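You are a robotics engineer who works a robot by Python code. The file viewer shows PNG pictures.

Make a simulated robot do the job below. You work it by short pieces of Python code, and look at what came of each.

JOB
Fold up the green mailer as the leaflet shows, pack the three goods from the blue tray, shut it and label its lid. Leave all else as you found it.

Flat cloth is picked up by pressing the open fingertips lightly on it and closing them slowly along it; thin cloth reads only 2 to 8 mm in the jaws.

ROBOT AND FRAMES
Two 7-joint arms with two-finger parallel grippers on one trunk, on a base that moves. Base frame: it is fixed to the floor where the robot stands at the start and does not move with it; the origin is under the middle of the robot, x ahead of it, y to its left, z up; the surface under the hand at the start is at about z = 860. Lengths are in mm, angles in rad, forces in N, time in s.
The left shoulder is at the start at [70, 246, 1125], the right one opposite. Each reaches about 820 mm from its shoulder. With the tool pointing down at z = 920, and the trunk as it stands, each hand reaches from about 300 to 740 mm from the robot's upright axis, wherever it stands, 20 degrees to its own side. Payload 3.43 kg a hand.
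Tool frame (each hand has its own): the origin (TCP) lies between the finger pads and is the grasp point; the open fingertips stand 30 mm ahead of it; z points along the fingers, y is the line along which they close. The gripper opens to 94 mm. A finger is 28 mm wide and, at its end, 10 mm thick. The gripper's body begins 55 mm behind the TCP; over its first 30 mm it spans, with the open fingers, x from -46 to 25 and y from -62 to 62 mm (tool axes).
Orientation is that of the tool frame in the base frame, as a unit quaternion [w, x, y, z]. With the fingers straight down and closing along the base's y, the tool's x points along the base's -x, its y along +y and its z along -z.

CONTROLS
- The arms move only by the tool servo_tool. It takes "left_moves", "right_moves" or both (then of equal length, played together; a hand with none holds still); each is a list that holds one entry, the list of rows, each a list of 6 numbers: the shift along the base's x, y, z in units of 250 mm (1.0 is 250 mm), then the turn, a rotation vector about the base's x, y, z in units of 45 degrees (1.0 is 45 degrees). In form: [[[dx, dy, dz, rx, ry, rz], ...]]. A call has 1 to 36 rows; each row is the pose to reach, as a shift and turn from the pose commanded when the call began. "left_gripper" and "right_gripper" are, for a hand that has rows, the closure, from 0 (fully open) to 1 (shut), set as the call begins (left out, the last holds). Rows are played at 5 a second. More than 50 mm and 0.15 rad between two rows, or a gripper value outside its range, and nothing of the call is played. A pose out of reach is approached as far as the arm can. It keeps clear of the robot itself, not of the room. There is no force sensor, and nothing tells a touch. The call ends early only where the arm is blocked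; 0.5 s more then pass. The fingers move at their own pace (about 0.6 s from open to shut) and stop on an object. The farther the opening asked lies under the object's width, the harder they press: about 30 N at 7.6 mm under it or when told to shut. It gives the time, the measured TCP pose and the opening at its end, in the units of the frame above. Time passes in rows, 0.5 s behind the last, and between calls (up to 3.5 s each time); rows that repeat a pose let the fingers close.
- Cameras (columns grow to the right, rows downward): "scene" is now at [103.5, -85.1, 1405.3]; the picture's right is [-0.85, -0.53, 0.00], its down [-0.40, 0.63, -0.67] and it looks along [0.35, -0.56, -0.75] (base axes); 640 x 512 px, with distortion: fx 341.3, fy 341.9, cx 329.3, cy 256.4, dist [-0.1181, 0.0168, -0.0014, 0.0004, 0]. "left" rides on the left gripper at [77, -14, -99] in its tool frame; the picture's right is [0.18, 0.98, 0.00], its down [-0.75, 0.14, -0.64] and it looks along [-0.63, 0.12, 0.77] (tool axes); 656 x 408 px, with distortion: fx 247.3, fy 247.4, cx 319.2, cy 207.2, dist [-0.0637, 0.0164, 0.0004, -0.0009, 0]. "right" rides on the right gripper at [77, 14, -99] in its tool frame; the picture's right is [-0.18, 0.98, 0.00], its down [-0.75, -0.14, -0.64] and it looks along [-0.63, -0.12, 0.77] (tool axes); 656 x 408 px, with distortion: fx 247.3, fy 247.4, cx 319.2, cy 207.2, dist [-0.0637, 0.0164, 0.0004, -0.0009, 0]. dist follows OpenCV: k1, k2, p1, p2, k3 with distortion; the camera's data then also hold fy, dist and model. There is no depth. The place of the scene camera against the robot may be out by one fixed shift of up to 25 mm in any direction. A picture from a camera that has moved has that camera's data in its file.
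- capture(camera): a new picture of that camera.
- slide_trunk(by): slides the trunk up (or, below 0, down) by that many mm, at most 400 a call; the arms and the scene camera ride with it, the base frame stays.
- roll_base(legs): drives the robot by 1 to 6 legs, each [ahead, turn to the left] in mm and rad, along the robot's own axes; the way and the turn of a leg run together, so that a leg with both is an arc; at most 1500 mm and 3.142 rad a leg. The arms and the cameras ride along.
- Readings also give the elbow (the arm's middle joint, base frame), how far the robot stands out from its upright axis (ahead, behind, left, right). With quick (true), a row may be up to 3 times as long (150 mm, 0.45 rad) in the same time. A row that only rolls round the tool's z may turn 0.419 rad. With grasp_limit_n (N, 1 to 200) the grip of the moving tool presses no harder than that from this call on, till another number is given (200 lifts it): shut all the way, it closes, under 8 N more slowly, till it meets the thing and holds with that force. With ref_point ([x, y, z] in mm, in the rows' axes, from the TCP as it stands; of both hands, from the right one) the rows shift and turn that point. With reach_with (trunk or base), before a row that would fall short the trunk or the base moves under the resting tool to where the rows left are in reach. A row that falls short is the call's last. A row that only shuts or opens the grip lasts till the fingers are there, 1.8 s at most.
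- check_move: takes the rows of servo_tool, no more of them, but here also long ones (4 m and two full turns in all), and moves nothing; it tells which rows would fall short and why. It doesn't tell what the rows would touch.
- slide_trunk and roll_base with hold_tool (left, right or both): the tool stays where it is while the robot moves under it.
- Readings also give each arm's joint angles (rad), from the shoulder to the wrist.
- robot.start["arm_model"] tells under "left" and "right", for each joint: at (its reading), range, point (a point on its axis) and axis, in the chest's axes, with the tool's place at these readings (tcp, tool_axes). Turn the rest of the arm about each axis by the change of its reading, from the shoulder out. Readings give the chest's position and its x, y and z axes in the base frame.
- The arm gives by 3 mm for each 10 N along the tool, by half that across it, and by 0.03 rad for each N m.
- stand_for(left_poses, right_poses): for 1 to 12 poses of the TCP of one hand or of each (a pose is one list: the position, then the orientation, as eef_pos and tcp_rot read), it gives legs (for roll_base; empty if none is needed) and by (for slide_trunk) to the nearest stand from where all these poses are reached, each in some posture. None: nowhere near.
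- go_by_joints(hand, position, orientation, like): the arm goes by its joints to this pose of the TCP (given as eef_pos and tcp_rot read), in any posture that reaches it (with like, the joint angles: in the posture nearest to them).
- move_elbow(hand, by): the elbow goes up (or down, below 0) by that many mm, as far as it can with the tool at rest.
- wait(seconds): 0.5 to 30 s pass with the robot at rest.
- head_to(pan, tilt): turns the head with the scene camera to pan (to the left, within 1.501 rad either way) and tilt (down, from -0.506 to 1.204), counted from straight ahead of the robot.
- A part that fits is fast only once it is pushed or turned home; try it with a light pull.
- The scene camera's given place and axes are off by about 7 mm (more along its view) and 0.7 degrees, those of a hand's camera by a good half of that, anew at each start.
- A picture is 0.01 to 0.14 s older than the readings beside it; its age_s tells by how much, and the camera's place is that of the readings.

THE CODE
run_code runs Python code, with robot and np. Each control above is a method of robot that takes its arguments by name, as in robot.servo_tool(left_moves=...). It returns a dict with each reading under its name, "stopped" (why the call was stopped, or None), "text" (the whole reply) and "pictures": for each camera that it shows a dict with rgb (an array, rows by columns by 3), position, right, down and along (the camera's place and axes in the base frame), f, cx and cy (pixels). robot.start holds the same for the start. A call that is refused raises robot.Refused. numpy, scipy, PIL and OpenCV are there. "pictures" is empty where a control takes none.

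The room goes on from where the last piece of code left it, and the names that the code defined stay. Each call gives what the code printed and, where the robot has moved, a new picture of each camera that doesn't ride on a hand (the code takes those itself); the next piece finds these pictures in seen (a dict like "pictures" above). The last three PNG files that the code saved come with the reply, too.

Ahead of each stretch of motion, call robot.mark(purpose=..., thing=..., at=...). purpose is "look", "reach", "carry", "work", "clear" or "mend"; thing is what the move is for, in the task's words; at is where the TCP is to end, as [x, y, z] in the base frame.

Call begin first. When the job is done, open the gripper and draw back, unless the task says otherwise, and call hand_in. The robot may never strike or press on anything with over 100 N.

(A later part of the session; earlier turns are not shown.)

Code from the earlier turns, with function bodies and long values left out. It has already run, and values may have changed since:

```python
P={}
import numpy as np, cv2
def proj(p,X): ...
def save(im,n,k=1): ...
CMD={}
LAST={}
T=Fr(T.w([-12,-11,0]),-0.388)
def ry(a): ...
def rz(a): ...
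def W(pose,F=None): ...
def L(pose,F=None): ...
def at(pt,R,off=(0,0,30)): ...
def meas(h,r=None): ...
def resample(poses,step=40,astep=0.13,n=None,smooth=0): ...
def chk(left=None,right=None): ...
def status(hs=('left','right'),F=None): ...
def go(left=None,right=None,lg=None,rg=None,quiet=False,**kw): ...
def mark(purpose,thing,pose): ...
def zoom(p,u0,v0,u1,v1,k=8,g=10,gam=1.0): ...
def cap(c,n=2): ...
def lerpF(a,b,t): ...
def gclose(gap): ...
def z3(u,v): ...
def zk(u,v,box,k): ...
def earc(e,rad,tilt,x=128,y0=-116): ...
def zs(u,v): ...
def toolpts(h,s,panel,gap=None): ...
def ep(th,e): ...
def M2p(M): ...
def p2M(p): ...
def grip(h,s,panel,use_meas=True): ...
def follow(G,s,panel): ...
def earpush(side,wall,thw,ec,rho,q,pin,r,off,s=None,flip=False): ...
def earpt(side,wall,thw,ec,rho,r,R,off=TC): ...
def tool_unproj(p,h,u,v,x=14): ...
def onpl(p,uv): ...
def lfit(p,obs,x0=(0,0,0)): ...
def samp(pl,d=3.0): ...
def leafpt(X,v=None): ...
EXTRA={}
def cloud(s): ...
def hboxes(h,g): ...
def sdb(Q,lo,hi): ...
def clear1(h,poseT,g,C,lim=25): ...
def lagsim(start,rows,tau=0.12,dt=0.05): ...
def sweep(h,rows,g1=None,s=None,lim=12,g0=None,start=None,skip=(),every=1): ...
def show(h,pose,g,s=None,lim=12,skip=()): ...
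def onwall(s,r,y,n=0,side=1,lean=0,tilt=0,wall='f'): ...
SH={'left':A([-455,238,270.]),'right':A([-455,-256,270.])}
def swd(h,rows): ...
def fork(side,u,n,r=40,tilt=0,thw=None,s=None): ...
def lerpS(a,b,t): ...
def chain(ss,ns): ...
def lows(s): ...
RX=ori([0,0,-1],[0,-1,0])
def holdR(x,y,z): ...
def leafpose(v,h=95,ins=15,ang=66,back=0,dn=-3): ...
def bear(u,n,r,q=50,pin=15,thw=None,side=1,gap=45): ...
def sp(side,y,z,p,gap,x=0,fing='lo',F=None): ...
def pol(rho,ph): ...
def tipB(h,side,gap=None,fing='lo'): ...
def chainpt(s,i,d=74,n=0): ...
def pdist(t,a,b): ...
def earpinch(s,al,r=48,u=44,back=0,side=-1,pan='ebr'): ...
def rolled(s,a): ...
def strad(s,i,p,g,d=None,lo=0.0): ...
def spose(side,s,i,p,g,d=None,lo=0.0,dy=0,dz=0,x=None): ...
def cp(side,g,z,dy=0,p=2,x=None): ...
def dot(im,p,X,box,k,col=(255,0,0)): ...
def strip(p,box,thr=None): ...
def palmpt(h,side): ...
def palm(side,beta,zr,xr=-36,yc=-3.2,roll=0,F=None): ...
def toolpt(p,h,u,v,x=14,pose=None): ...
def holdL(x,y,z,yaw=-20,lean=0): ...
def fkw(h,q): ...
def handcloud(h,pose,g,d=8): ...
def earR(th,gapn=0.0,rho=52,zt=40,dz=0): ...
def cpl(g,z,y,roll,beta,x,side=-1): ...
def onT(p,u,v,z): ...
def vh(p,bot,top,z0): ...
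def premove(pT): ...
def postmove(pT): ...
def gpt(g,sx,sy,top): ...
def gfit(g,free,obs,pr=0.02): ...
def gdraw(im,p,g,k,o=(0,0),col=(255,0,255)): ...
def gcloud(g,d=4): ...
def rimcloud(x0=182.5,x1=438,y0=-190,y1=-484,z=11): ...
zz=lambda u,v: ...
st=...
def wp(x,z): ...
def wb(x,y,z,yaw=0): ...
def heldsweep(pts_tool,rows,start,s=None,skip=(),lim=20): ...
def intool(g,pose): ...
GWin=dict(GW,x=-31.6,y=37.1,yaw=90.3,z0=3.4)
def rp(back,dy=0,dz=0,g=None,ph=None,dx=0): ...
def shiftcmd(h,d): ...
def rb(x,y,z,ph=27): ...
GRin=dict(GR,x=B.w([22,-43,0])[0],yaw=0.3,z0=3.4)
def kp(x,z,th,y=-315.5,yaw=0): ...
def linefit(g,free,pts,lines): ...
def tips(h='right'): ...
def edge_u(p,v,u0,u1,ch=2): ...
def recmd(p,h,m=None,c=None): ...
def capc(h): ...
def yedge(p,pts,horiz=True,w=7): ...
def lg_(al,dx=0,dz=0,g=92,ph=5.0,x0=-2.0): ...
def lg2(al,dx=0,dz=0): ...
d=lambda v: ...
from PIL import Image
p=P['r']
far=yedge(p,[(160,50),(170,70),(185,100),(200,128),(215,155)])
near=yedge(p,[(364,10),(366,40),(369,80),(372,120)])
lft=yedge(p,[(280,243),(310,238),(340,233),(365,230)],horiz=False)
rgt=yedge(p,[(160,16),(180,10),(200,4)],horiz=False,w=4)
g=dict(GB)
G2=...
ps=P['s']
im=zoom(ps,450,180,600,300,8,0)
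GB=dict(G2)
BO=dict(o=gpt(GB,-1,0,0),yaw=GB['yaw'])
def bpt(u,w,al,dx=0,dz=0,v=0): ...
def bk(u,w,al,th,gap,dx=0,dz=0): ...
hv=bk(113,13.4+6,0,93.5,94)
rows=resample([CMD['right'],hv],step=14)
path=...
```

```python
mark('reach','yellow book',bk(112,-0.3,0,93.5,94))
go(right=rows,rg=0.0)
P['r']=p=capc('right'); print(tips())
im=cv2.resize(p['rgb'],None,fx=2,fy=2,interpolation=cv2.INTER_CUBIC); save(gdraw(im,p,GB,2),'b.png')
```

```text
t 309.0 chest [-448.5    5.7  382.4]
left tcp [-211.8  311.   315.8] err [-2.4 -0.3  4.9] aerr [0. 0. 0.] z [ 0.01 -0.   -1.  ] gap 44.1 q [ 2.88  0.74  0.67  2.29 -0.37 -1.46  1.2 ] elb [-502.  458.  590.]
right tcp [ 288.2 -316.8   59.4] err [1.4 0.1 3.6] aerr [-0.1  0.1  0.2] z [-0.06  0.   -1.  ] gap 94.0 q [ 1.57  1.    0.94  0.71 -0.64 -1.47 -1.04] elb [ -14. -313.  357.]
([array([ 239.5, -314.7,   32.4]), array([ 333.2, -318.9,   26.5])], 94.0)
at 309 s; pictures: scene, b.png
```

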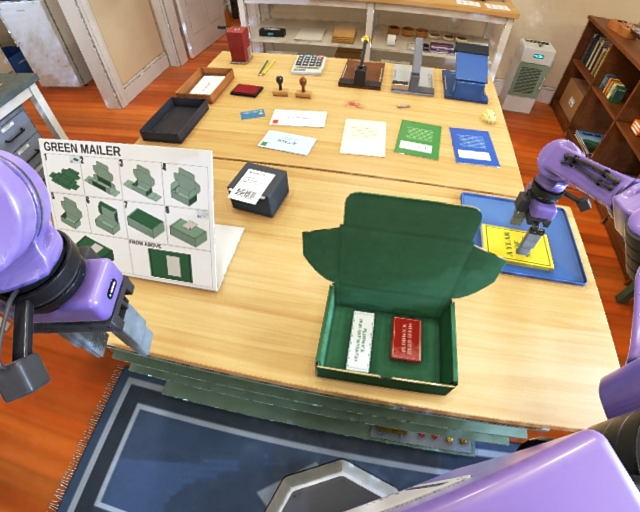

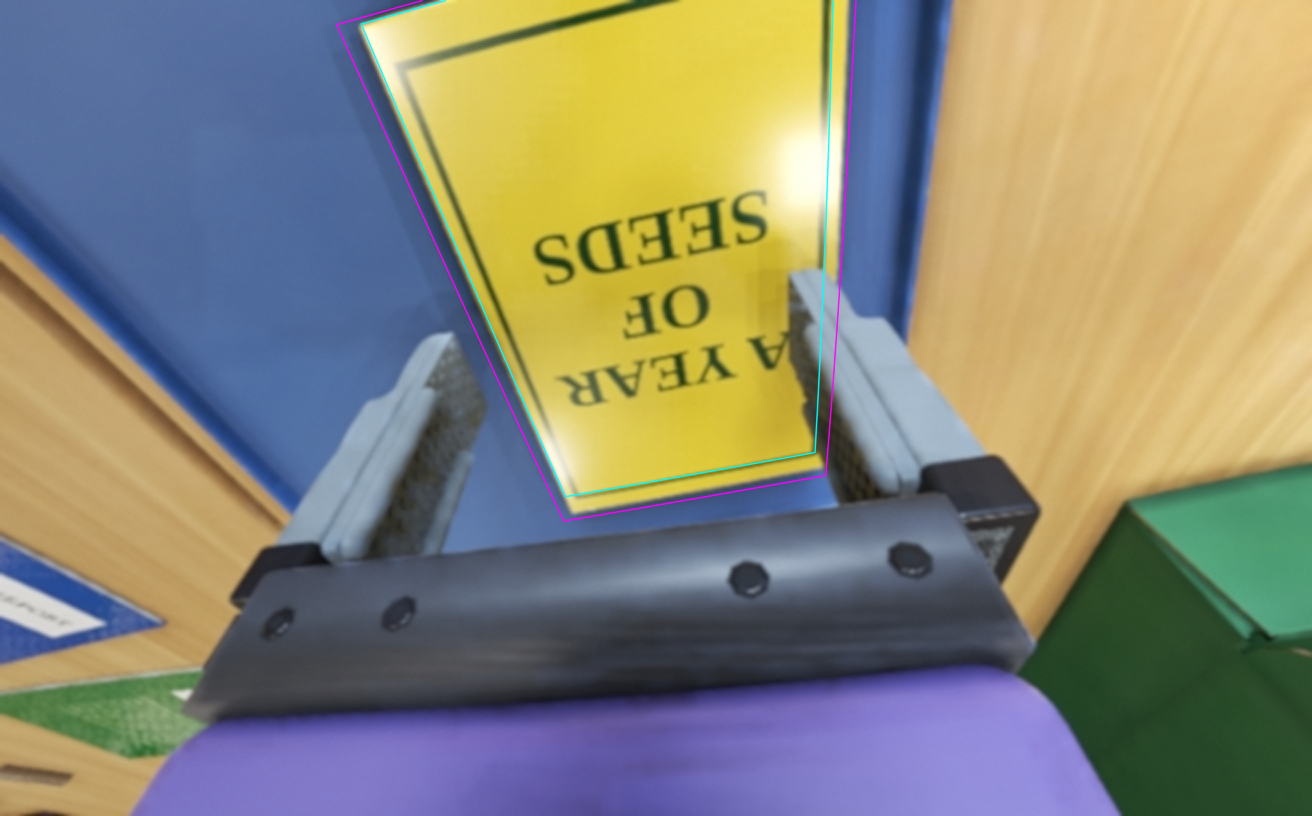

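```python
shiftcmd('left',[-2.0,-0.3,4.9]); shiftcmd('right',[0,0,4.9])
P['r']=p=capc('right')
def refit(p,g,free=('x','y','yaw','z0'),w=6):
    lines=[]
    for a,b,hz,ts in (((1,-1,1),(1,1,1),True,(0.03,0.1,0.2,0.3,0.8,0.95)),((-1,-1,1),(-1,1,1),True,(0.1,0.2,0.3,0.38)),((-1,1,1),(1,1,1),False,(0.15,0.4,0.6,0.85)),((-1,-1,1),(1,-1,1),False,(0.8,0.88,0.95))):
        uv=proj(p,T.w([gpt(g,*a)*(1-t)+gpt(g,*b)*t for t in ts])); uv=[q for q in uv if w<q[0]<650-w and (1 if hz else w)<q[1]<400]
        if uv: lines.append((p,a,b,yedge(p,uv,hz,w)))
    return linefit(g,list(free),[],lines)
G3=refit(p,GB); G3=refit(p,G3)
G4=refit(p,dict(GB,z0=2.5),('x','y','yaw'))
im=cv2.resize(p['rgb'],None,fx=2,fy=2,interpolation=cv2.INTER_CUBIC); save(gdraw(im,p,G3,2),'b.png')
c=L(CMD['right']); print([(c[0]+c[1].apply([0,s*47,30])).round(1) for s in (1,-1)])
for g in (G3,G4): print(gpt(g,1,0,1),gpt(g,-1,0,0))
```

```text
{'x': 272.4, 'y': -315.4, 'yaw': -2.8, 'z0': 2.9} res [-0.3 -0.3 -0.4 -0.6 -0.3 -0.8  1.4  0.4  0.3 -0.3 -1.  -0.9 -1.3  0.9]
{'x': 272.4, 'y': -315.4, 'yaw': -2.8, 'z0': 2.6} res [-0.2 -0.7 -1.  -0.8 -0.1 -0.6  1.8  1.   0.  -0.  -0.7 -1.1 -1.4 -1.7
  1.3]
{'x': 272.3, 'y': -315.3, 'yaw': -2.9} res [ 0.2 -0.2 -0.4 -0.8 -0.3 -0.8  1.3  0.3  0.2 -0.9 -1.3 -1.2 -1.6  1.3]
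[array([ 238.1, -314.6,   33.6]), array([ 331.9, -319.1,   27.9])]
[ 327.27964367 -318.07031167   16.01230186] [ 217.54145581 -312.75251487    2.56892176]
[ 327.21195316 -318.05095749   15.9433801 ] [ 217.48483761 -312.50939182    2.5       ]
at 309 s; pictures: b.png
```

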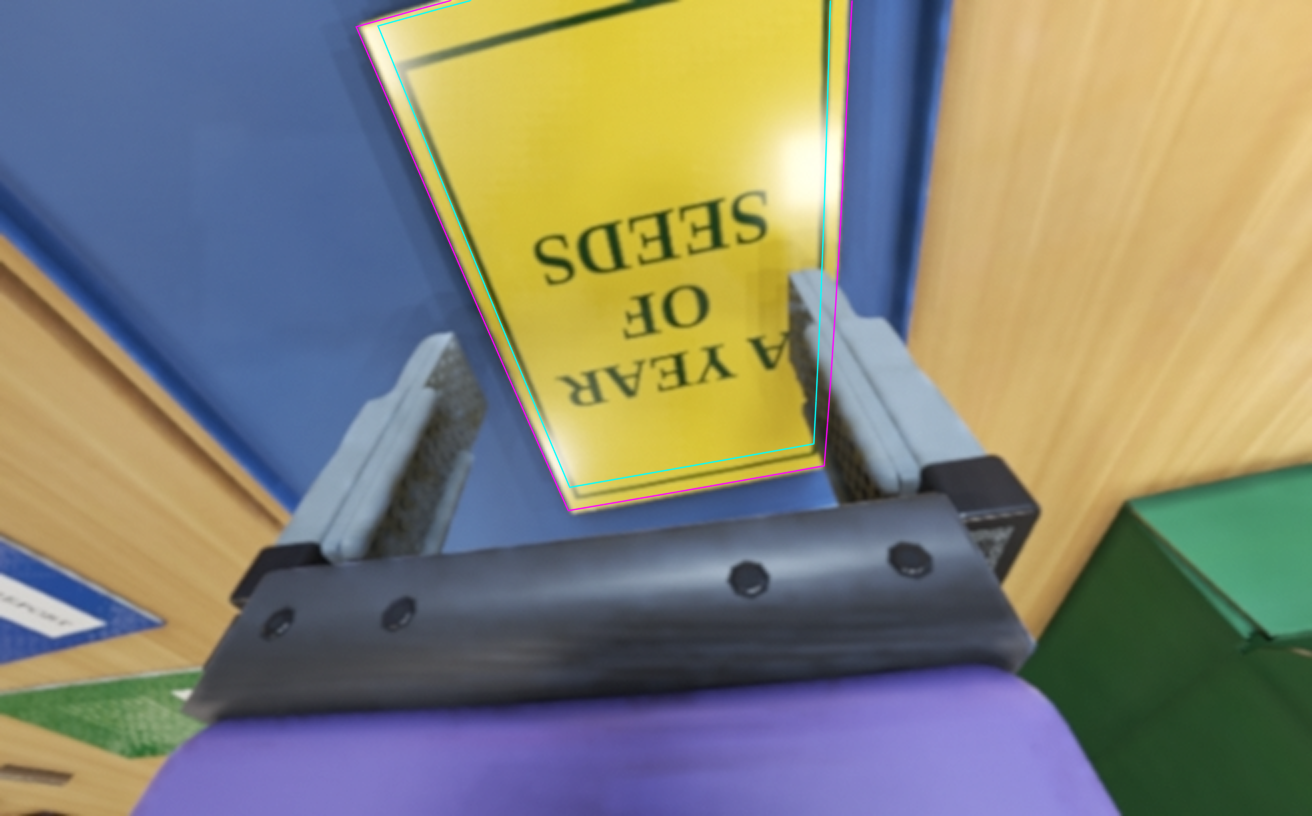

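```python
GB=dict(G3); EXTRA['book']=gcloud(GB); BO.update(o=gpt(GB,-1,0,0),yaw=GB['yaw'])
rows=[bk(113,w,0,93.5,94) for w in (15,8,3,-0.3)]
go(right=rows); print(tips())
P['r0']=cap('right')
e=L(meas('right'))[0]-L(CMD['right'])[0]; print(e)
p=P['r0']; im=cv2.resize(p['rgb'],None,fx=2,fy=2,interpolation=cv2.INTER_CUBIC); save(gdraw(im,p,GB,2),'b.png')
```

```text
t 310.4 chest [-451.8    7.   381.7]
left tcp [-214.7  312.1  315.5] err [-3.2  1.1 -0.3] aerr [-0.1 -0.1 -0. ] z [ 0.01 -0.   -1.  ] gap 44.1 q [ 2.87  0.74  0.67  2.29 -0.37 -1.46  1.2 ] elb [-501.  456.  590.]
right tcp [ 285.2 -314.8   43.7] err [-0.2  1.2  8.6] aerr [-0.2  0.9  0.3] z [-0.08 -0.   -1.  ] gap 93.4 q [ 1.5   0.95  0.95  0.62 -0.58 -1.47 -1.08] elb [ -10. -299.  345.]
([array([ 236.4, -312.8,   17.3]), array([ 329.4, -316.8,   10.2])], 93.4)
[-0.22068088  1.21310793  8.61775293]
at 310 s; pictures: scene, b.png
```

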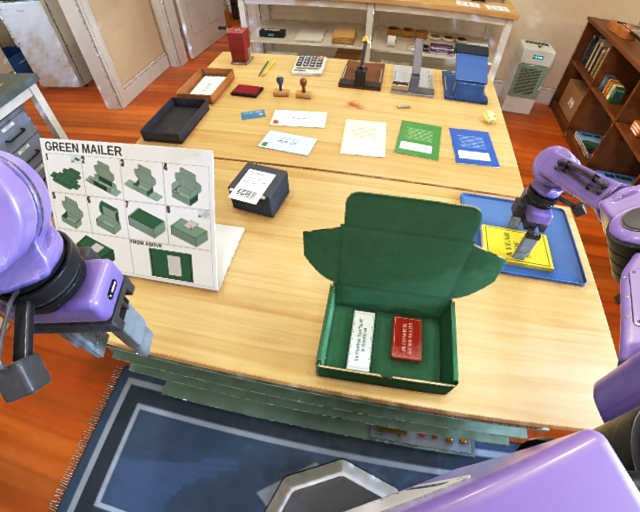

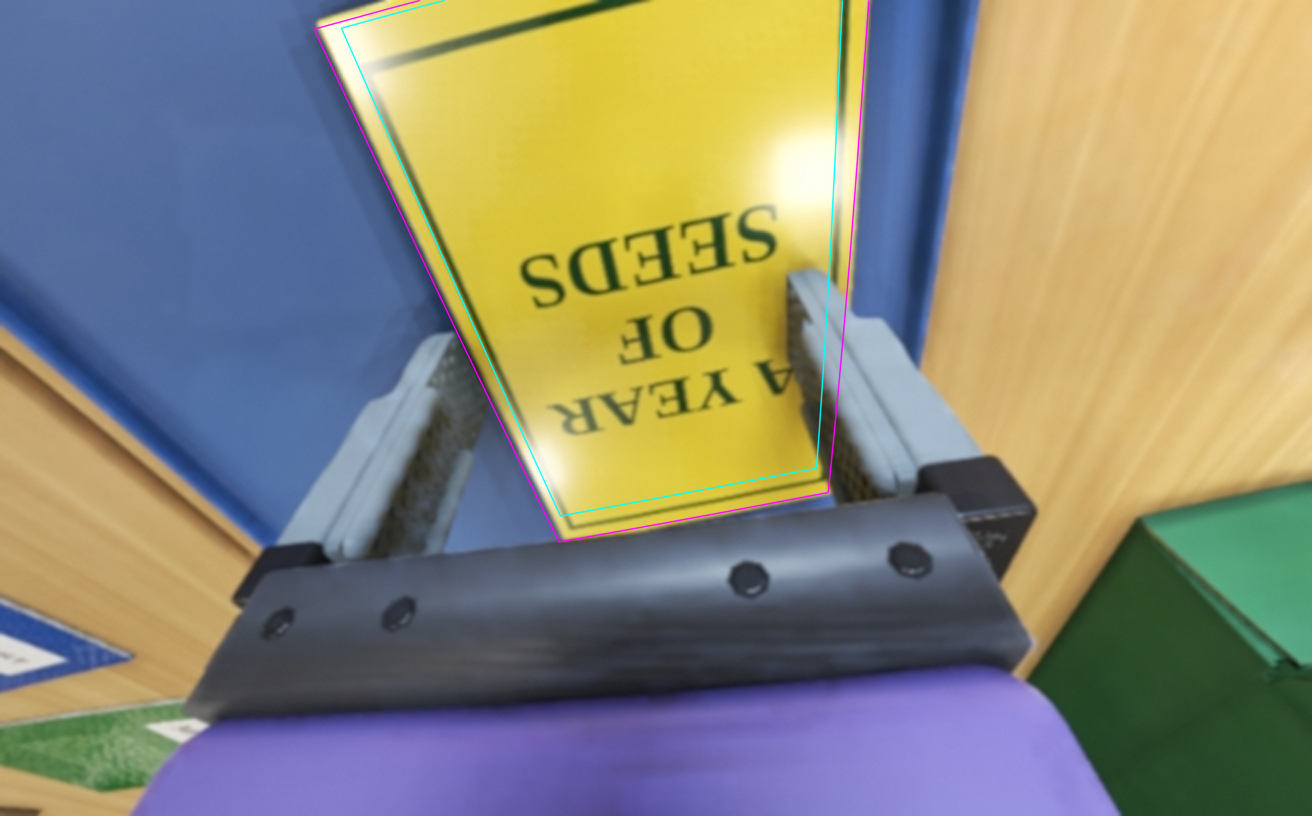

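```python
mark('work','yellow book',bk(113,-0.3,24,93.5-24,94,dx=-4))
go(right=[CMD['right']]*2,rg=gclose(76),grasp_limit_n=11); print(tips())
if LAST['right_finger_gap']>85:
    rows=[bk(113,-0.3,a,93.5-a,94,dx=-4*min(1,(a+4)/18)) for a in (2,5,9,14,19,24)]
    go(right=rows); print(tips())
P['r1']=p=cap('right'); save(p['rgb'],'b.png',2)
P['s']=ps=cap('scene'); save(zoom(ps,450,160,610,300,7,0),'c.png')
```

```text
t 315.8 chest [-451.     7.2  381.8]
left tcp [-214.5  310.3  316.2] err [-3.  -0.7  0.4] aerr [-0.1 -0.3 -0. ] z [ 0.01 -0.   -1.  ] gap 44.1 q [ 2.88  0.74  0.67  2.29 -0.37 -1.46  1.2 ] elb [-501.  456.  590.]
right tcp [ 283.3 -314.7   44. ] err [-2.1  1.3  8.9] aerr [-0.2  1.4  0.1] z [-0.09 -0.   -1.  ] gap 88.6 q [ 1.5   0.95  0.94  0.62 -0.57 -1.48 -1.08] elb [ -12. -301.  344.]
([array([ 236.6, -312.6,   17.9]), array([ 324.8, -316.8,   10.3])], 88.6)
t 317.9 chest [-449.7    5.7  383. ]
left tcp [-211.6  311.8  316.7] err [-0.2  0.8  0.9] aerr [ 0.  -0.1  0.1] z [ 0.01 -0.   -1.  ] gap 44.1 q [ 2.88  0.74  0.67  2.29 -0.37 -1.46  1.2 ] elb [-501.  456.  590.]
right tcp [ 262.5 -314.8   62.2] err [0.2 0.1 2.3] aerr [-0.2  0.  -0. ] z [ 0.35 -0.02 -0.94] gap 75.5 q [ 1.9   1.43  0.78  1.43 -1.42 -0.95 -0.72] elb [ -90. -408.  376.]
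([array([ 237.6, -313.8,   20.9]), array([ 308.3, -317.1,   47.3])], 75.5)
at 318 s; pictures: scene, b.png, c.png
```

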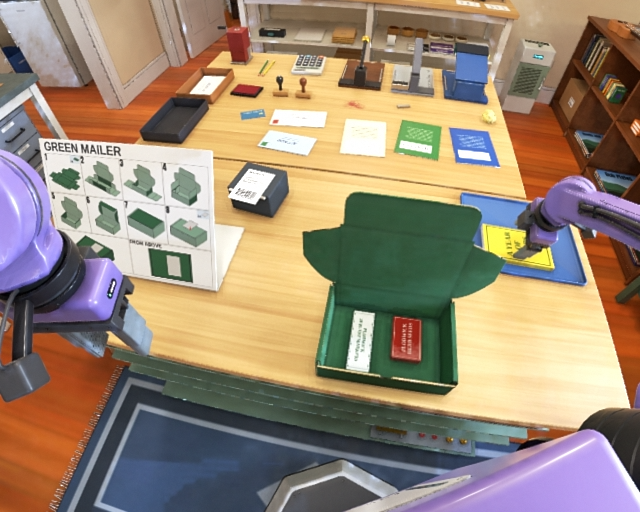

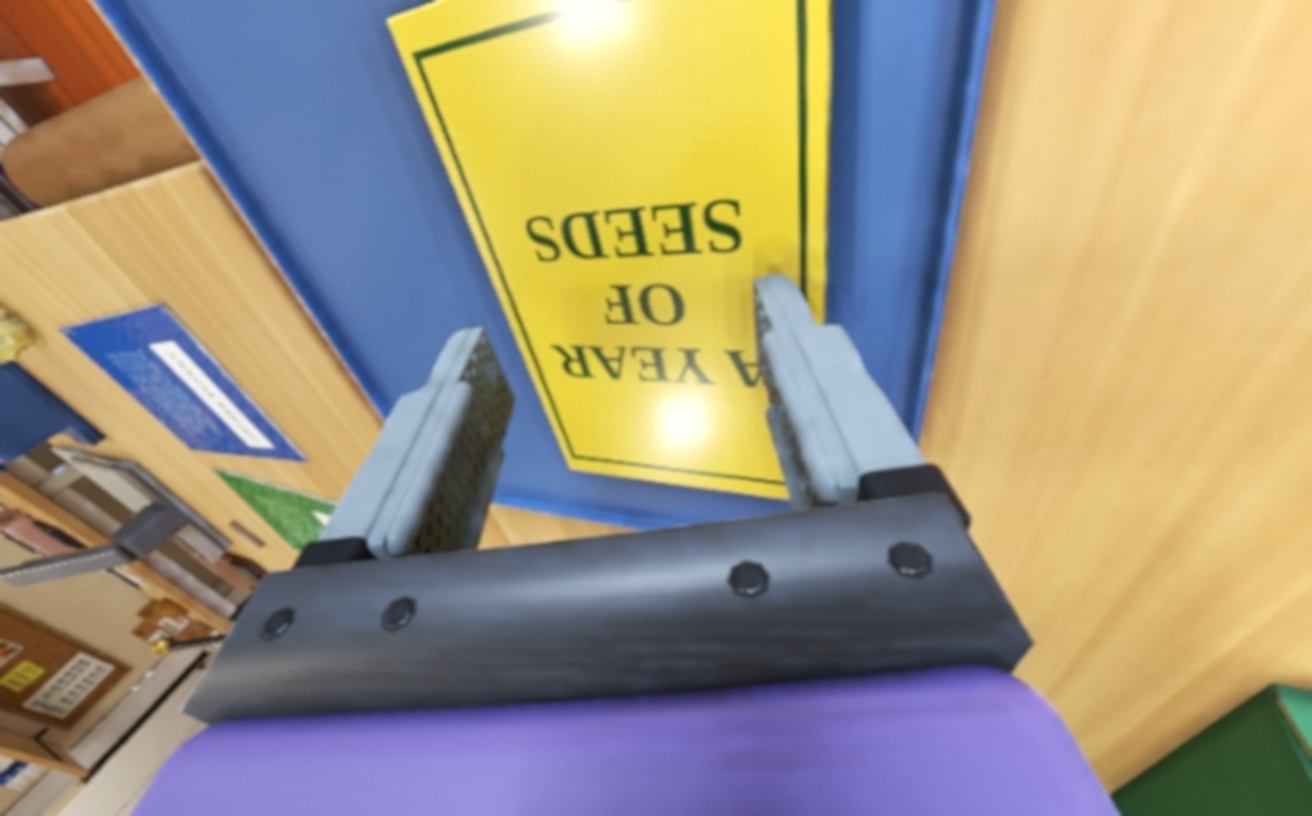

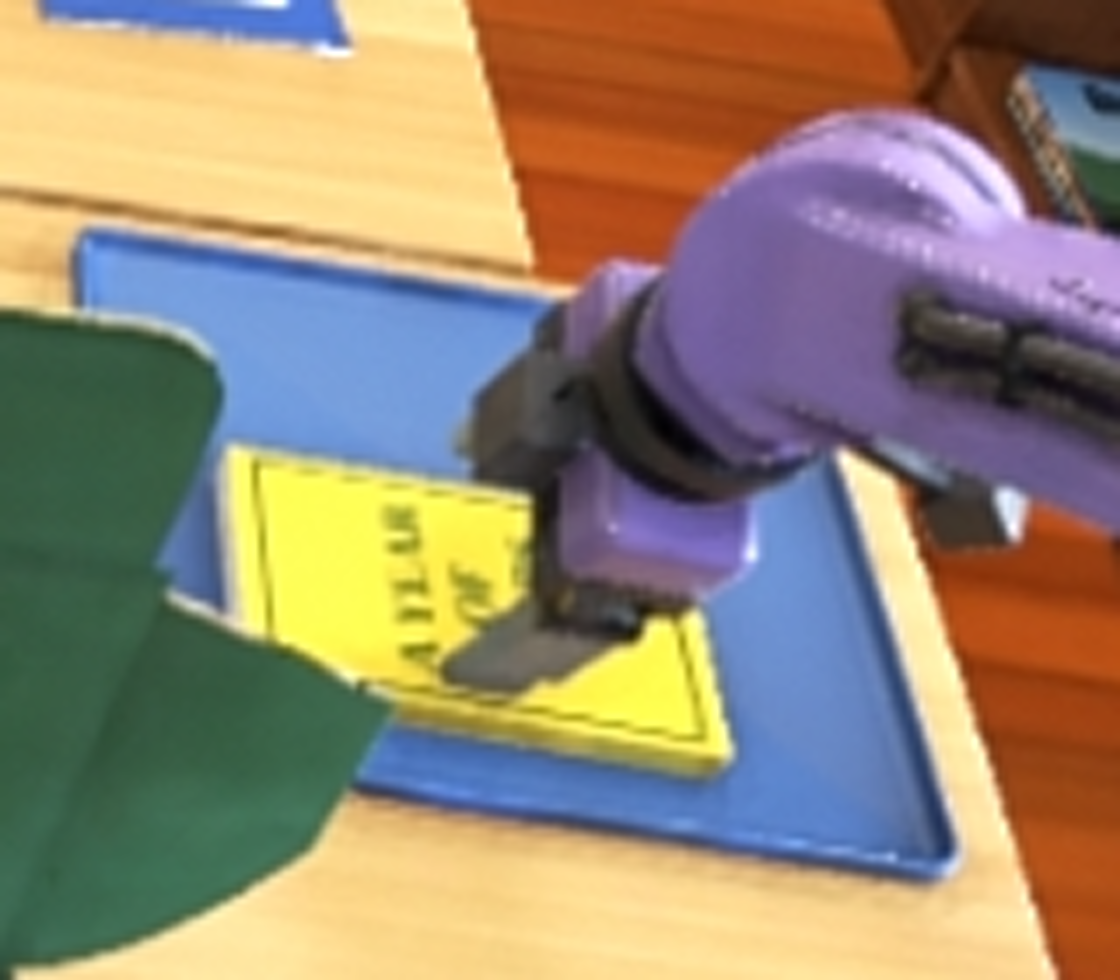

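```python
P['r']=p=capc('right')
G3=refit(p,GB,('x','y','yaw')); G3=refit(p,G3,('x','y','yaw')); G4=refit(p,G3)
im=cv2.resize(p['rgb'],None,fx=2,fy=2,interpolation=cv2.INTER_CUBIC); save(gdraw(im,p,G3,2),'b.png')
for g in (G3,G4): print(gpt(g,1,0,1),gpt(g,-1,0,0))
save(np.hstack([zoom(P['r0'],195,150,265,230,8,0),zoom(P['r0'],380,120,450,200,8,0)]),'c.png')
```

```text
{'x': 273.5, 'y': -317.0, 'yaw': -2.7} res [-1.5 -1.4 -1.4 -1.1 -0.9 -0.6  0.9  0.9  0.9  0.7 -0.1 -0.2 -0.7 -0.7
  0.3  0.1]
{'x': 273.6, 'y': -316.9, 'yaw': -2.9} res [-1.3 -1.3 -1.2 -1.  -0.9 -1.   1.5  1.1  0.8 -0.  -0.1 -0.6 -0.7  0.4]
{'x': 274.1, 'y': -316.6, 'yaw': -2.9, 'z0': 1.7} res [-0.8 -0.8 -0.7 -0.6 -0.6 -0.7  1.2  0.5  0.2 -0.1 -0.7 -0.9 -1.3 -1.3
  1.2]
[ 328.47261041 -319.58492959   16.01230186] [ 218.74165366 -314.11995302    2.56892176]
[ 328.94286704 -319.36938188   15.09684546] [ 219.21276287 -313.88731351    1.65346536]
at 318 s; pictures: b.png, c.png
```

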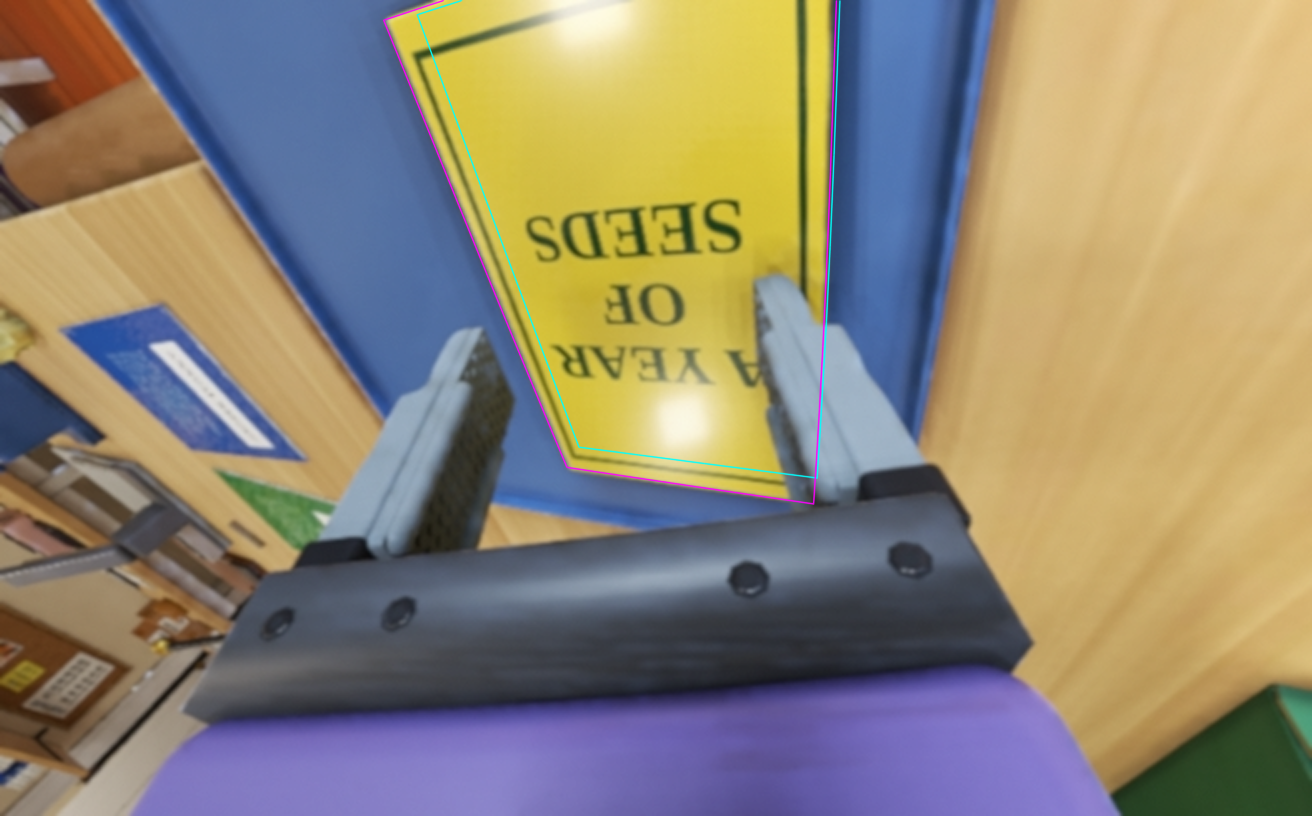

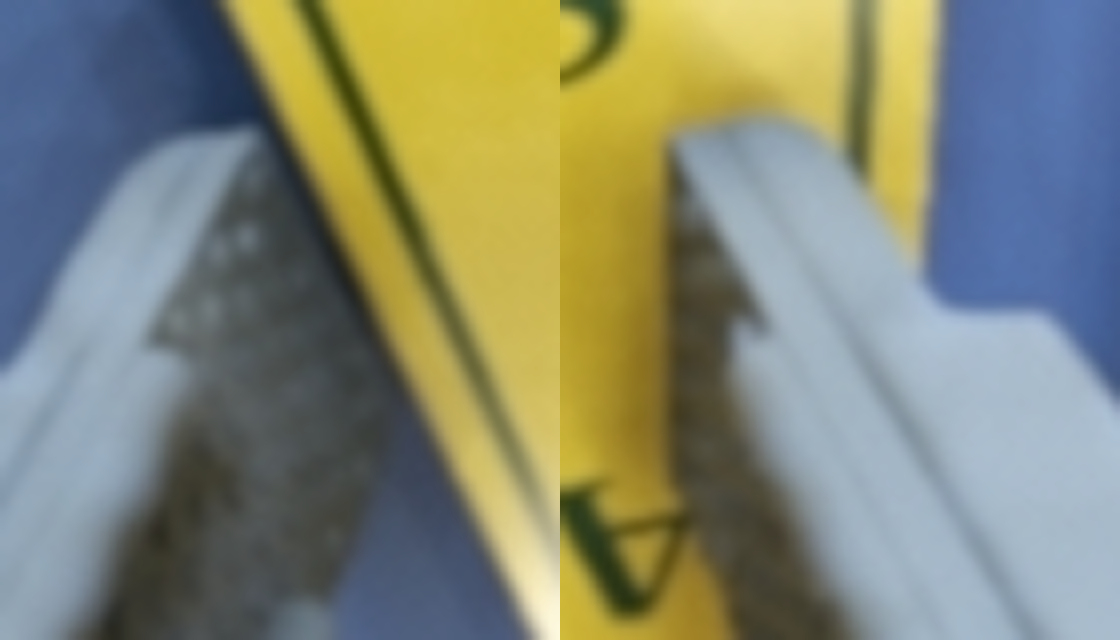

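```python
GB=dict(GB,x=273.0,y=-316.2,yaw=-2.8); EXTRA['book']=gcloud(GB); BO.update(o=gpt(GB,-1,0,0),yaw=GB['yaw'])
TH=94.0
rows=[bk(102,40,0,76,94),bk(109,29,0,83,94),bk(113.5,21,0,90,94),bk(114,14,0,TH,94),bk(113.5,8,0,TH,94),bk(111,5.5,0,TH,94),bk(108.5,3,0,TH,94),bk(108,0,0,TH,94)]
sweep('right',rows[:5],g1=94); print(swd('right',rows))
mark('mend','yellow book',rows[-1])
go(right=rows,rg=0.0,grasp_limit_n=200); print(tips())
P['r0']=p=cap('right')
go(right=[bk(107,0,0,TH,94),bk(105.5,0,0,TH,94),bk(104,0,0,TH,94)],rg=gclose(66),grasp_limit_n=12); print(tips())
P['r1']=p1=cap('right')
save(np.vstack([zoom(P['r0'],140,100,500,290,3,0),zoom(P['r1'],140,100,500,290,3,0)]),'b.png')
G3=refit(P['r0'],GB,('x','y','yaw'));G3=refit(p1,dict(GB,x=GB['x']-4),('x','y','yaw'))
```

```text
right 5 rows: f+/book -1.0[0.8], f-/book 3.7[5.2], f-/table 10.0[8.0]
[530, 561, 591, 607, 608, 606, 604, 605]
t 320.0 chest [-451.7    6.5  381.7]
left tcp [-212.2  312.9  316.8] err [-0.7  1.9  1. ] aerr [-0.  -0.3  0.1] z [ 0.01 -0.   -1.  ] gap 44.1 q [ 2.87  0.74  0.67  2.29 -0.37 -1.46  1.2 ] elb [-501.  456.  590.]
right tcp [ 281.5 -314.5   43.9] err [0.2 2.1 8.1] aerr [ 0.   0.5 -0.2] z [-0.08  0.   -1.  ] gap 93.2 q [ 1.55  0.96  0.86  0.67 -0.55 -1.44 -1.07] elb [ -10. -305.  349.]
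([array([ 232.7, -311.9,   17.6]), array([ 325.5, -316.8,   10.3])], 93.2)
t 326.5 chest [-449.9    7.4  382.3]
left tcp [-213.   313.5  317.7] err [-1.5  2.5  1.9] aerr [-0.  -0.3  0.1] z [ 0.01 -0.   -1.  ] gap 44.1 q [ 2.88  0.74  0.67  2.29 -0.37 -1.46  1.2 ] elb [-501.  456.  590.]
right tcp [ 278.9 -314.7   43.8] err [1.7 1.7 8. ] aerr [-0.1  0.7 -0.2] z [-0.08  0.   -1.  ] gap 80.1 q [ 1.56  0.98  0.85  0.7  -0.56 -1.44 -1.06] elb [ -14. -306.  355.]
([array([ 236.6, -312.5,   17.2]), array([ 316.3, -316.7,   10.6])], 80.1)
{'x': 272.5, 'y': -317.4, 'yaw': -2.6} res [ 3.4  1.2  0.2 -3.9 -0.3  4.5 -3.2  0.  -1.   0.8  1.3  1.5  2.1 -0.6
 -0.7]
{'x': 267.0, 'y': -317.0, 'yaw': -1.2} res [-2.   0.8  3.   5.6  0.1  0.5 -3.4 -2.2 -1.3  0.7  1.4  1.9  2.8 -1.5]
at 328 s; pictures: scene, b.png
```

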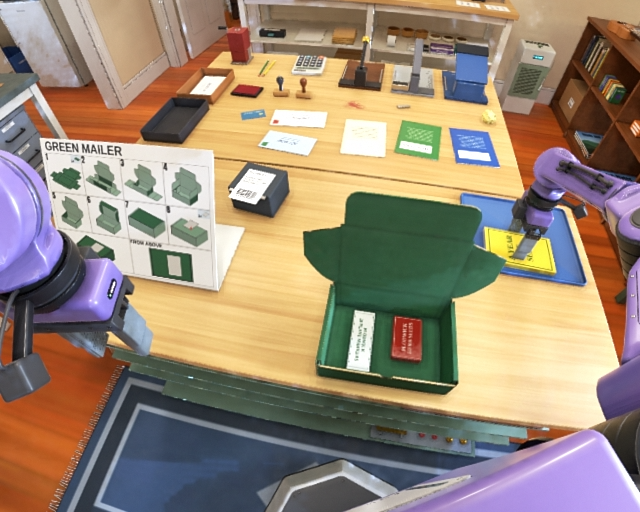

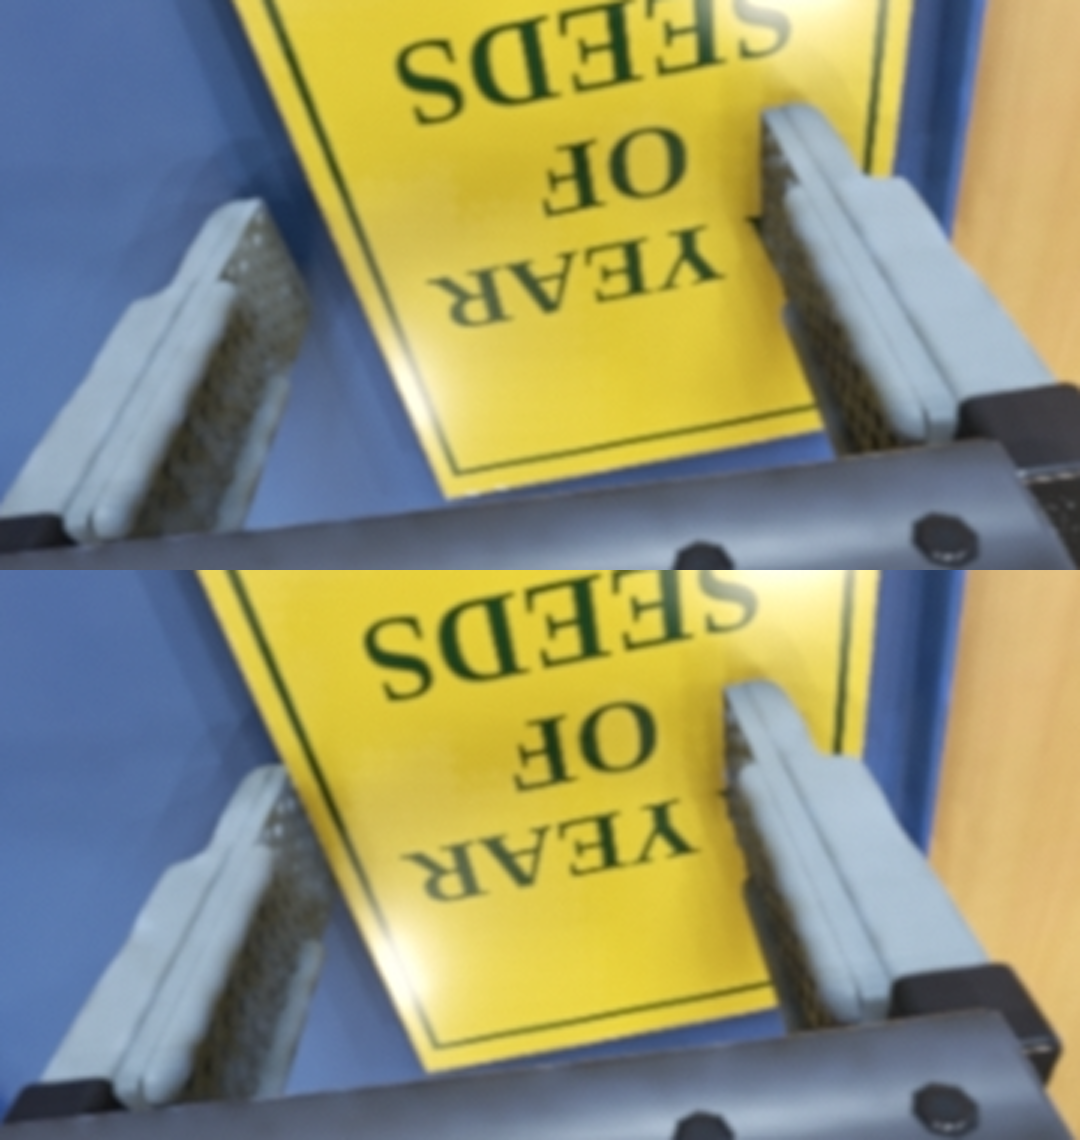

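```python
print(robot.capture(camera='right')['right_finger_gap'])
rows=[bk(104+d,0,0,TH,94) for d in (5,11,16)]
print(swd('right',rows))
mark('mend','yellow book',rows[-1])
go(right=rows); print(tips())
P['r1']=p1=cap('right')
G3=refit(p1,dict(GB,x=273),('x','y','yaw'),w=9);G3=refit(p1,G3,('x','y','yaw'))
im=cv2.resize(p1['rgb'],None,fx=2,fy=2,interpolation=cv2.INTER_CUBIC); save(gdraw(im,p1,G3,2),'b.png')
```

```text
Traceback (most recent call last):
  File "code223", line 1, in <module>
    print(robot.capture(camera='right')['right_finger_gap'])
          ~~~~~~~~~~~~~~~~~~~~~~~~~~~~~^^^^^^^^^^^^^^^^^^^^
KeyError: 'right_finger_gap'
at 330 s; pictures: none, as the robot has not moved
```

```python
rows=[bk(104+d,0,0,TH,94) for d in (5,11,16)]
print(swd('right',rows))
mark('mend','yellow book',rows[-1])
go(right=rows); print(tips())
P['r1']=p1=cap('right')
G3=refit(p1,dict(GB,x=273),('x','y','yaw'),w=9);G3=refit(p1,G3,('x','y','yaw'))
im=cv2.resize(p1['rgb'],None,fx=2,fy=2,interpolation=cv2.INTER_CUBIC); save(gdraw(im,p1,G3,2),'b.png')
```

```text
[605, 611, 616]
t 331.7 chest [-451.7    6.6  381.6]
left tcp [-214.3  313.2  315.9] err [-2.8  2.2  0.1] aerr [-0.  -0.3  0.1] z [ 0.01 -0.   -1.  ] gap 44.1 q [ 2.88  0.74  0.67  2.29 -0.37 -1.46  1.2 ] elb [-501.  456.  590.]
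right tcp [ 290.  -315.8   44.3] err [-3.3  1.4  8.5] aerr [ 0.2  1.3 -0.3] z [-0.09  0.01 -1.  ] gap 73.6 q [ 1.46  0.88  0.9   0.48 -0.46 -1.52 -1.12] elb [  -2. -282.  335.]
([array([ 250.6, -313.6,   17.9]), array([ 323.8, -317.6,   11. ])], 73.6)
{'x': 270.4, 'y': -319.9, 'yaw': -3.0} res [-0.2 -0.2 -0.5 -0.5  0.8  0.4  0.3  0.2  0.2  4.6 -1.5 -1.8 -1.4]
{'x': 270.4, 'y': -319.7, 'yaw': -3.0} res [-0.2 -0.3 -0.7 -0.5  0.9  0.1  0.7  0.2  0.2  4.1 -1.5 -1.3 -1.3]
at 333 s; pictures: scene, b.png
```

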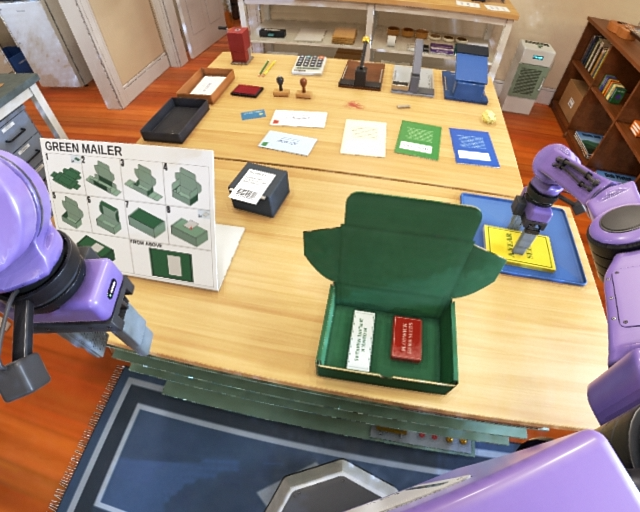

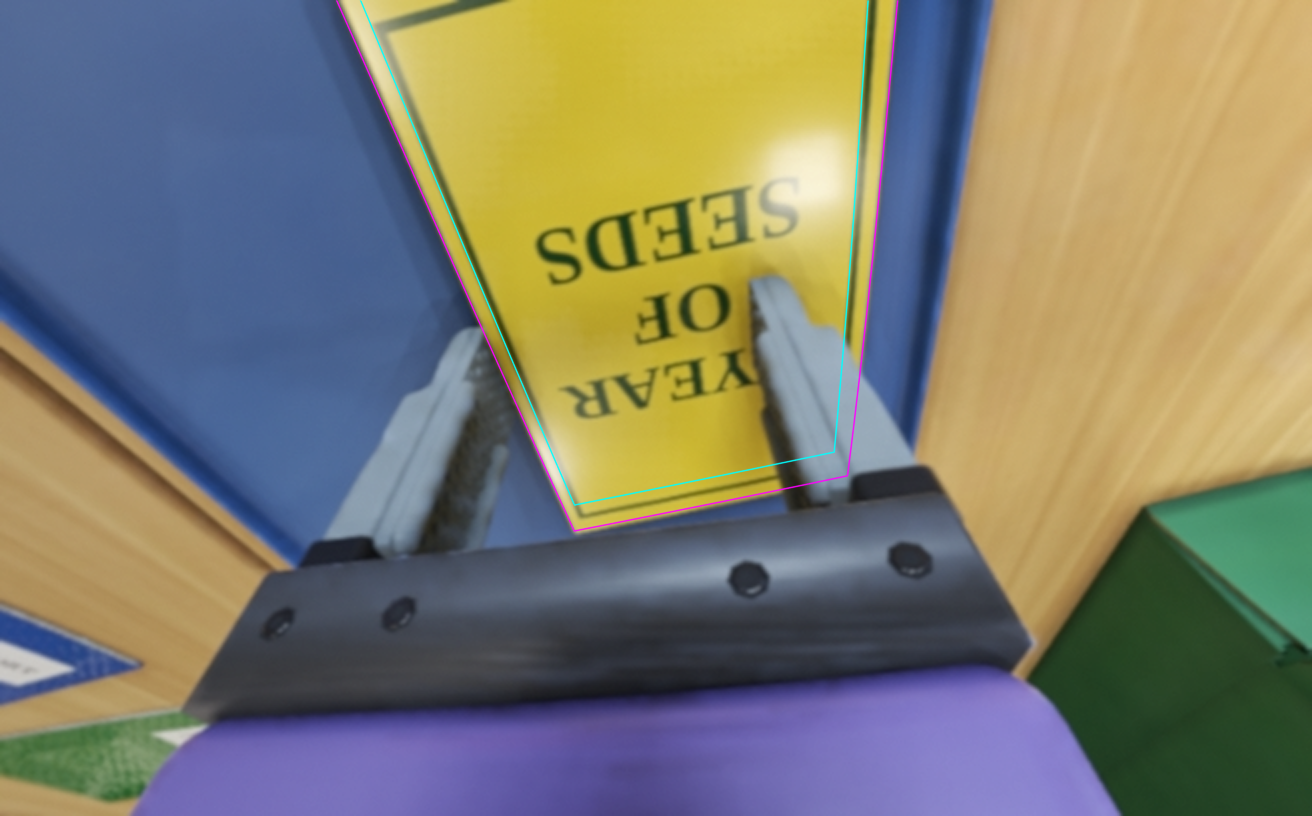

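```python
GB=dict(GB,x=270.6,y=-319,yaw=-2.9); EXTRA['book']=gcloud(GB); BO.update(o=gpt(GB,-1,0,0),yaw=GB['yaw'])
c=L(CMD['right']); u0=(rz(BO['yaw']).inv().apply(c[0]+c[1].apply([0,-47,30])-BO['o'])); print(u0)
r1=[bk(u0[0],7,0,94,94),bk(u0[0],11.5,0,94,94)]
r2=[bk(117,9.5,0,95.3,94),bk(112.5,7.3,0,96.5,94),bk(110,7.3,0,96.5,94),bk(108.5,7.3,0,96.5,94)]
print(swd('right',r1+r2))
mark('mend','yellow book',r2[-1])
go(right=r1,quiet=True); go(right=r2,rg=0.0,grasp_limit_n=200); print(tips())
P['r1']=p1=capc('right')
G3=refit(p1,dict(GB,x=269),('x','y','yaw'),w=9);G3=refit(p1,G3,('x','y','yaw'))
im=cv2.resize(p1['rgb'],None,fx=2,fy=2,interpolation=cv2.INTER_CUBIC); save(gdraw(im,p1,G3,2),'b.png')
```

```text
[ 1.22255167e+02  3.03139970e+00 -5.55111512e-14]
[615, 614, 614, 614, 612, 611]
t 335.8 chest [-449.7    4.7  380.7]
left tcp [-211.7  311.3  316.4] err [-0.2  0.4  0.6] aerr [ 0.  -0.1  0.1] z [ 0.01 -0.   -1.  ] gap 44.1 q [ 2.88  0.74  0.67  2.29 -0.37 -1.46  1.2 ] elb [-503.  454.  587.]
right tcp [ 280.5 -320.1   42.9] err [-0.4 -0.6 -2.1] aerr [ 0.  -0.  -0.1] z [-0.11  0.01 -0.99] gap 94.1 q [ 1.53  0.94  0.86  0.61 -0.49 -1.49 -1.08] elb [ -13. -300.  349.]
([array([ 230.4, -317.5,   18.4]), array([ 323.8, -322.3,    7.8])], 94.1)
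{'x': 270.2, 'y': -320.5, 'yaw': -3.2} res [ 0.6  0.2 -0.3 -0.2  0.8  0.   0.3 -0.  -0.9 -0.6 -0.  -0.3 -0.  -0.1
  0.1]
{'x': 270.2, 'y': -320.2, 'yaw': -3.2} res [ 0.6  0.2 -0.1 -0.2  0.7  0.2 -0.  -0.8 -0.6  0.   0.1  0.  -0.1]
at 336 s; pictures: scene, b.png
```

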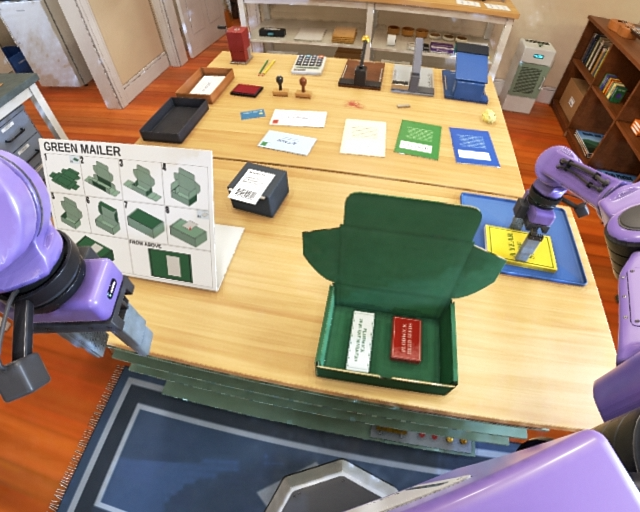

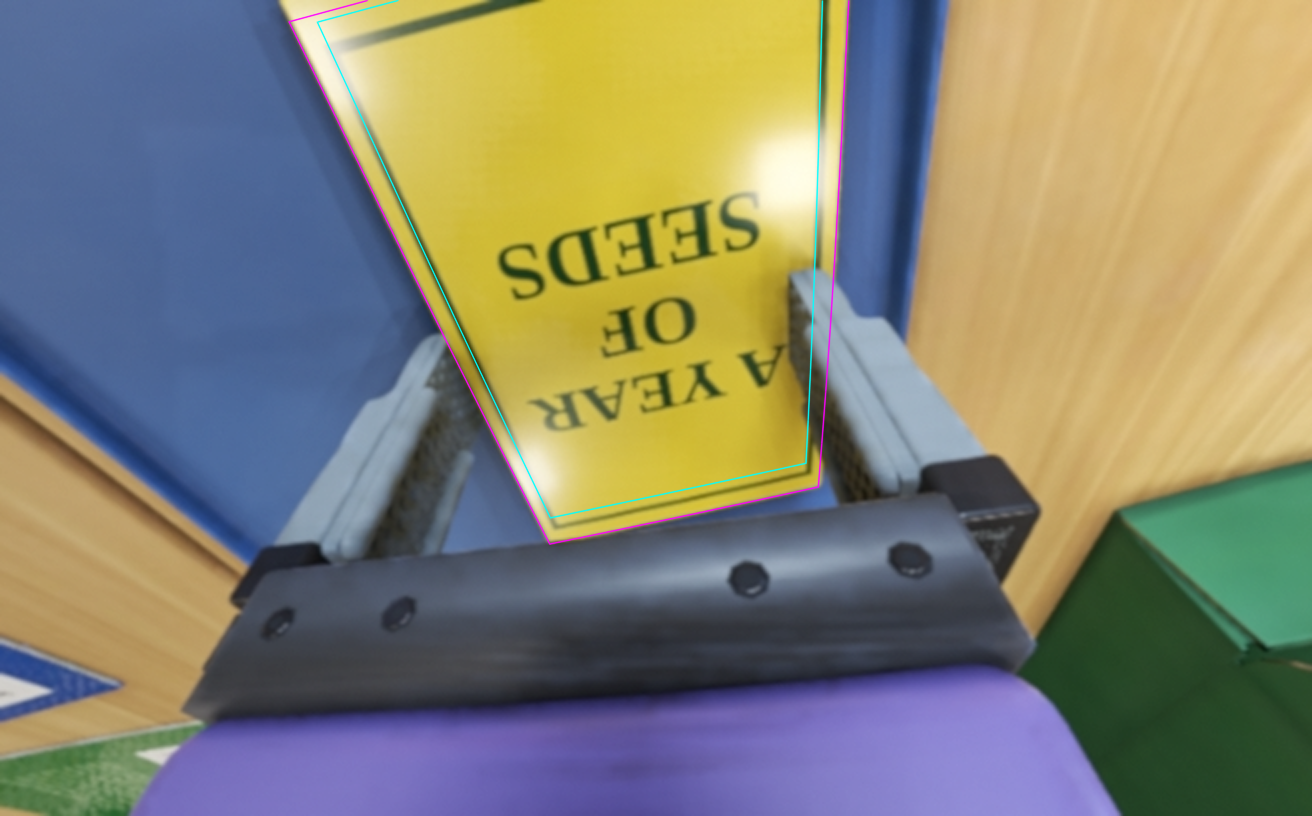

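```python
mark('work','yellow book',bk(107.5,0.5,26,94.5-26,94,dx=-6))
go(right=[bk(107.5,4,0,95.6,94),bk(107,-0.8,0,94.5,94)],quiet=True); print(tips())
go(right=[bk(107,-0.8,0,94.5,94,dx=d) for d in (-1.3,-2.6,-3.6)],rg=gclose(66),grasp_limit_n=12); print(tips())
if LAST['right_finger_gap']>86:
    BO['o']=BO['o']+rz(BO['yaw']).apply([-4,0,0])   # spine after the loading push
    rows=[bk(111,-0.8+1.2*min(1,a/5),a,94.5-a,94,dx=-3.6-3*min(1,a/15)) for a in (1.5,4,7.5,12,16.5,21,26)]
    go(right=rows); print(tips())
P['r1']=p=cap('right'); save(p['rgb'],'b.png',2)
P['s']=ps=cap('scene'); save(zoom(ps,450,160,610,300,7,0),'c.png')
```

```text
([array([ 229.8, -316.8,   16.2]), array([ 323. , -321.8,    8.1])], 93.7)
t 337.3 chest [-450.3    7.1  381.8]
left tcp [-211.6  312.7  316.5] err [-0.1  1.7  0.7] aerr [-0.  -0.3  0.1] z [ 0.01 -0.   -1.  ] gap 44.1 q [ 2.87  0.74  0.67  2.29 -0.37 -1.46  1.2 ] elb [-503.  456.  589.]
right tcp [ 275.9 -318.2   43.7] err [1.4 1.  8.3] aerr [-0.   0.6  0. ] z [-0.09  0.   -1.  ] gap 93.4 q [ 1.57  0.98  0.83  0.71 -0.55 -1.43 -1.07] elb [ -16. -307.  357.]
([array([ 226.8, -315.7,   17.9]), array([ 319.8, -320.4,    9.7])], 93.4)
t 339.6 chest [-451.5    6.8  384.1]
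left tcp [-211.4  312.4  316.8] err [0.1 1.5 1. ] aerr [-0.  -0.3  0.1] z [ 0.01 -0.   -1.  ] gap 44.1 q [ 2.87  0.74  0.67  2.3  -0.38 -1.46  1.2 ] elb [-504.  460.  590.]
right tcp [ 250.4 -316.5   67.6] err [0.5 1.5 5.3] aerr [-0.2  0.7 -0.1] z [ 0.36 -0.02 -0.93] gap 93.1 q [ 1.92  1.49  0.79  1.5  -1.48 -0.98 -0.68] elb [-103. -417.  374.]
([array([ 217.6, -315. ,   23. ]), array([ 304.5, -319.4,   56.1])], 93.1)
at 342 s; pictures: scene, b.png, c.png
```

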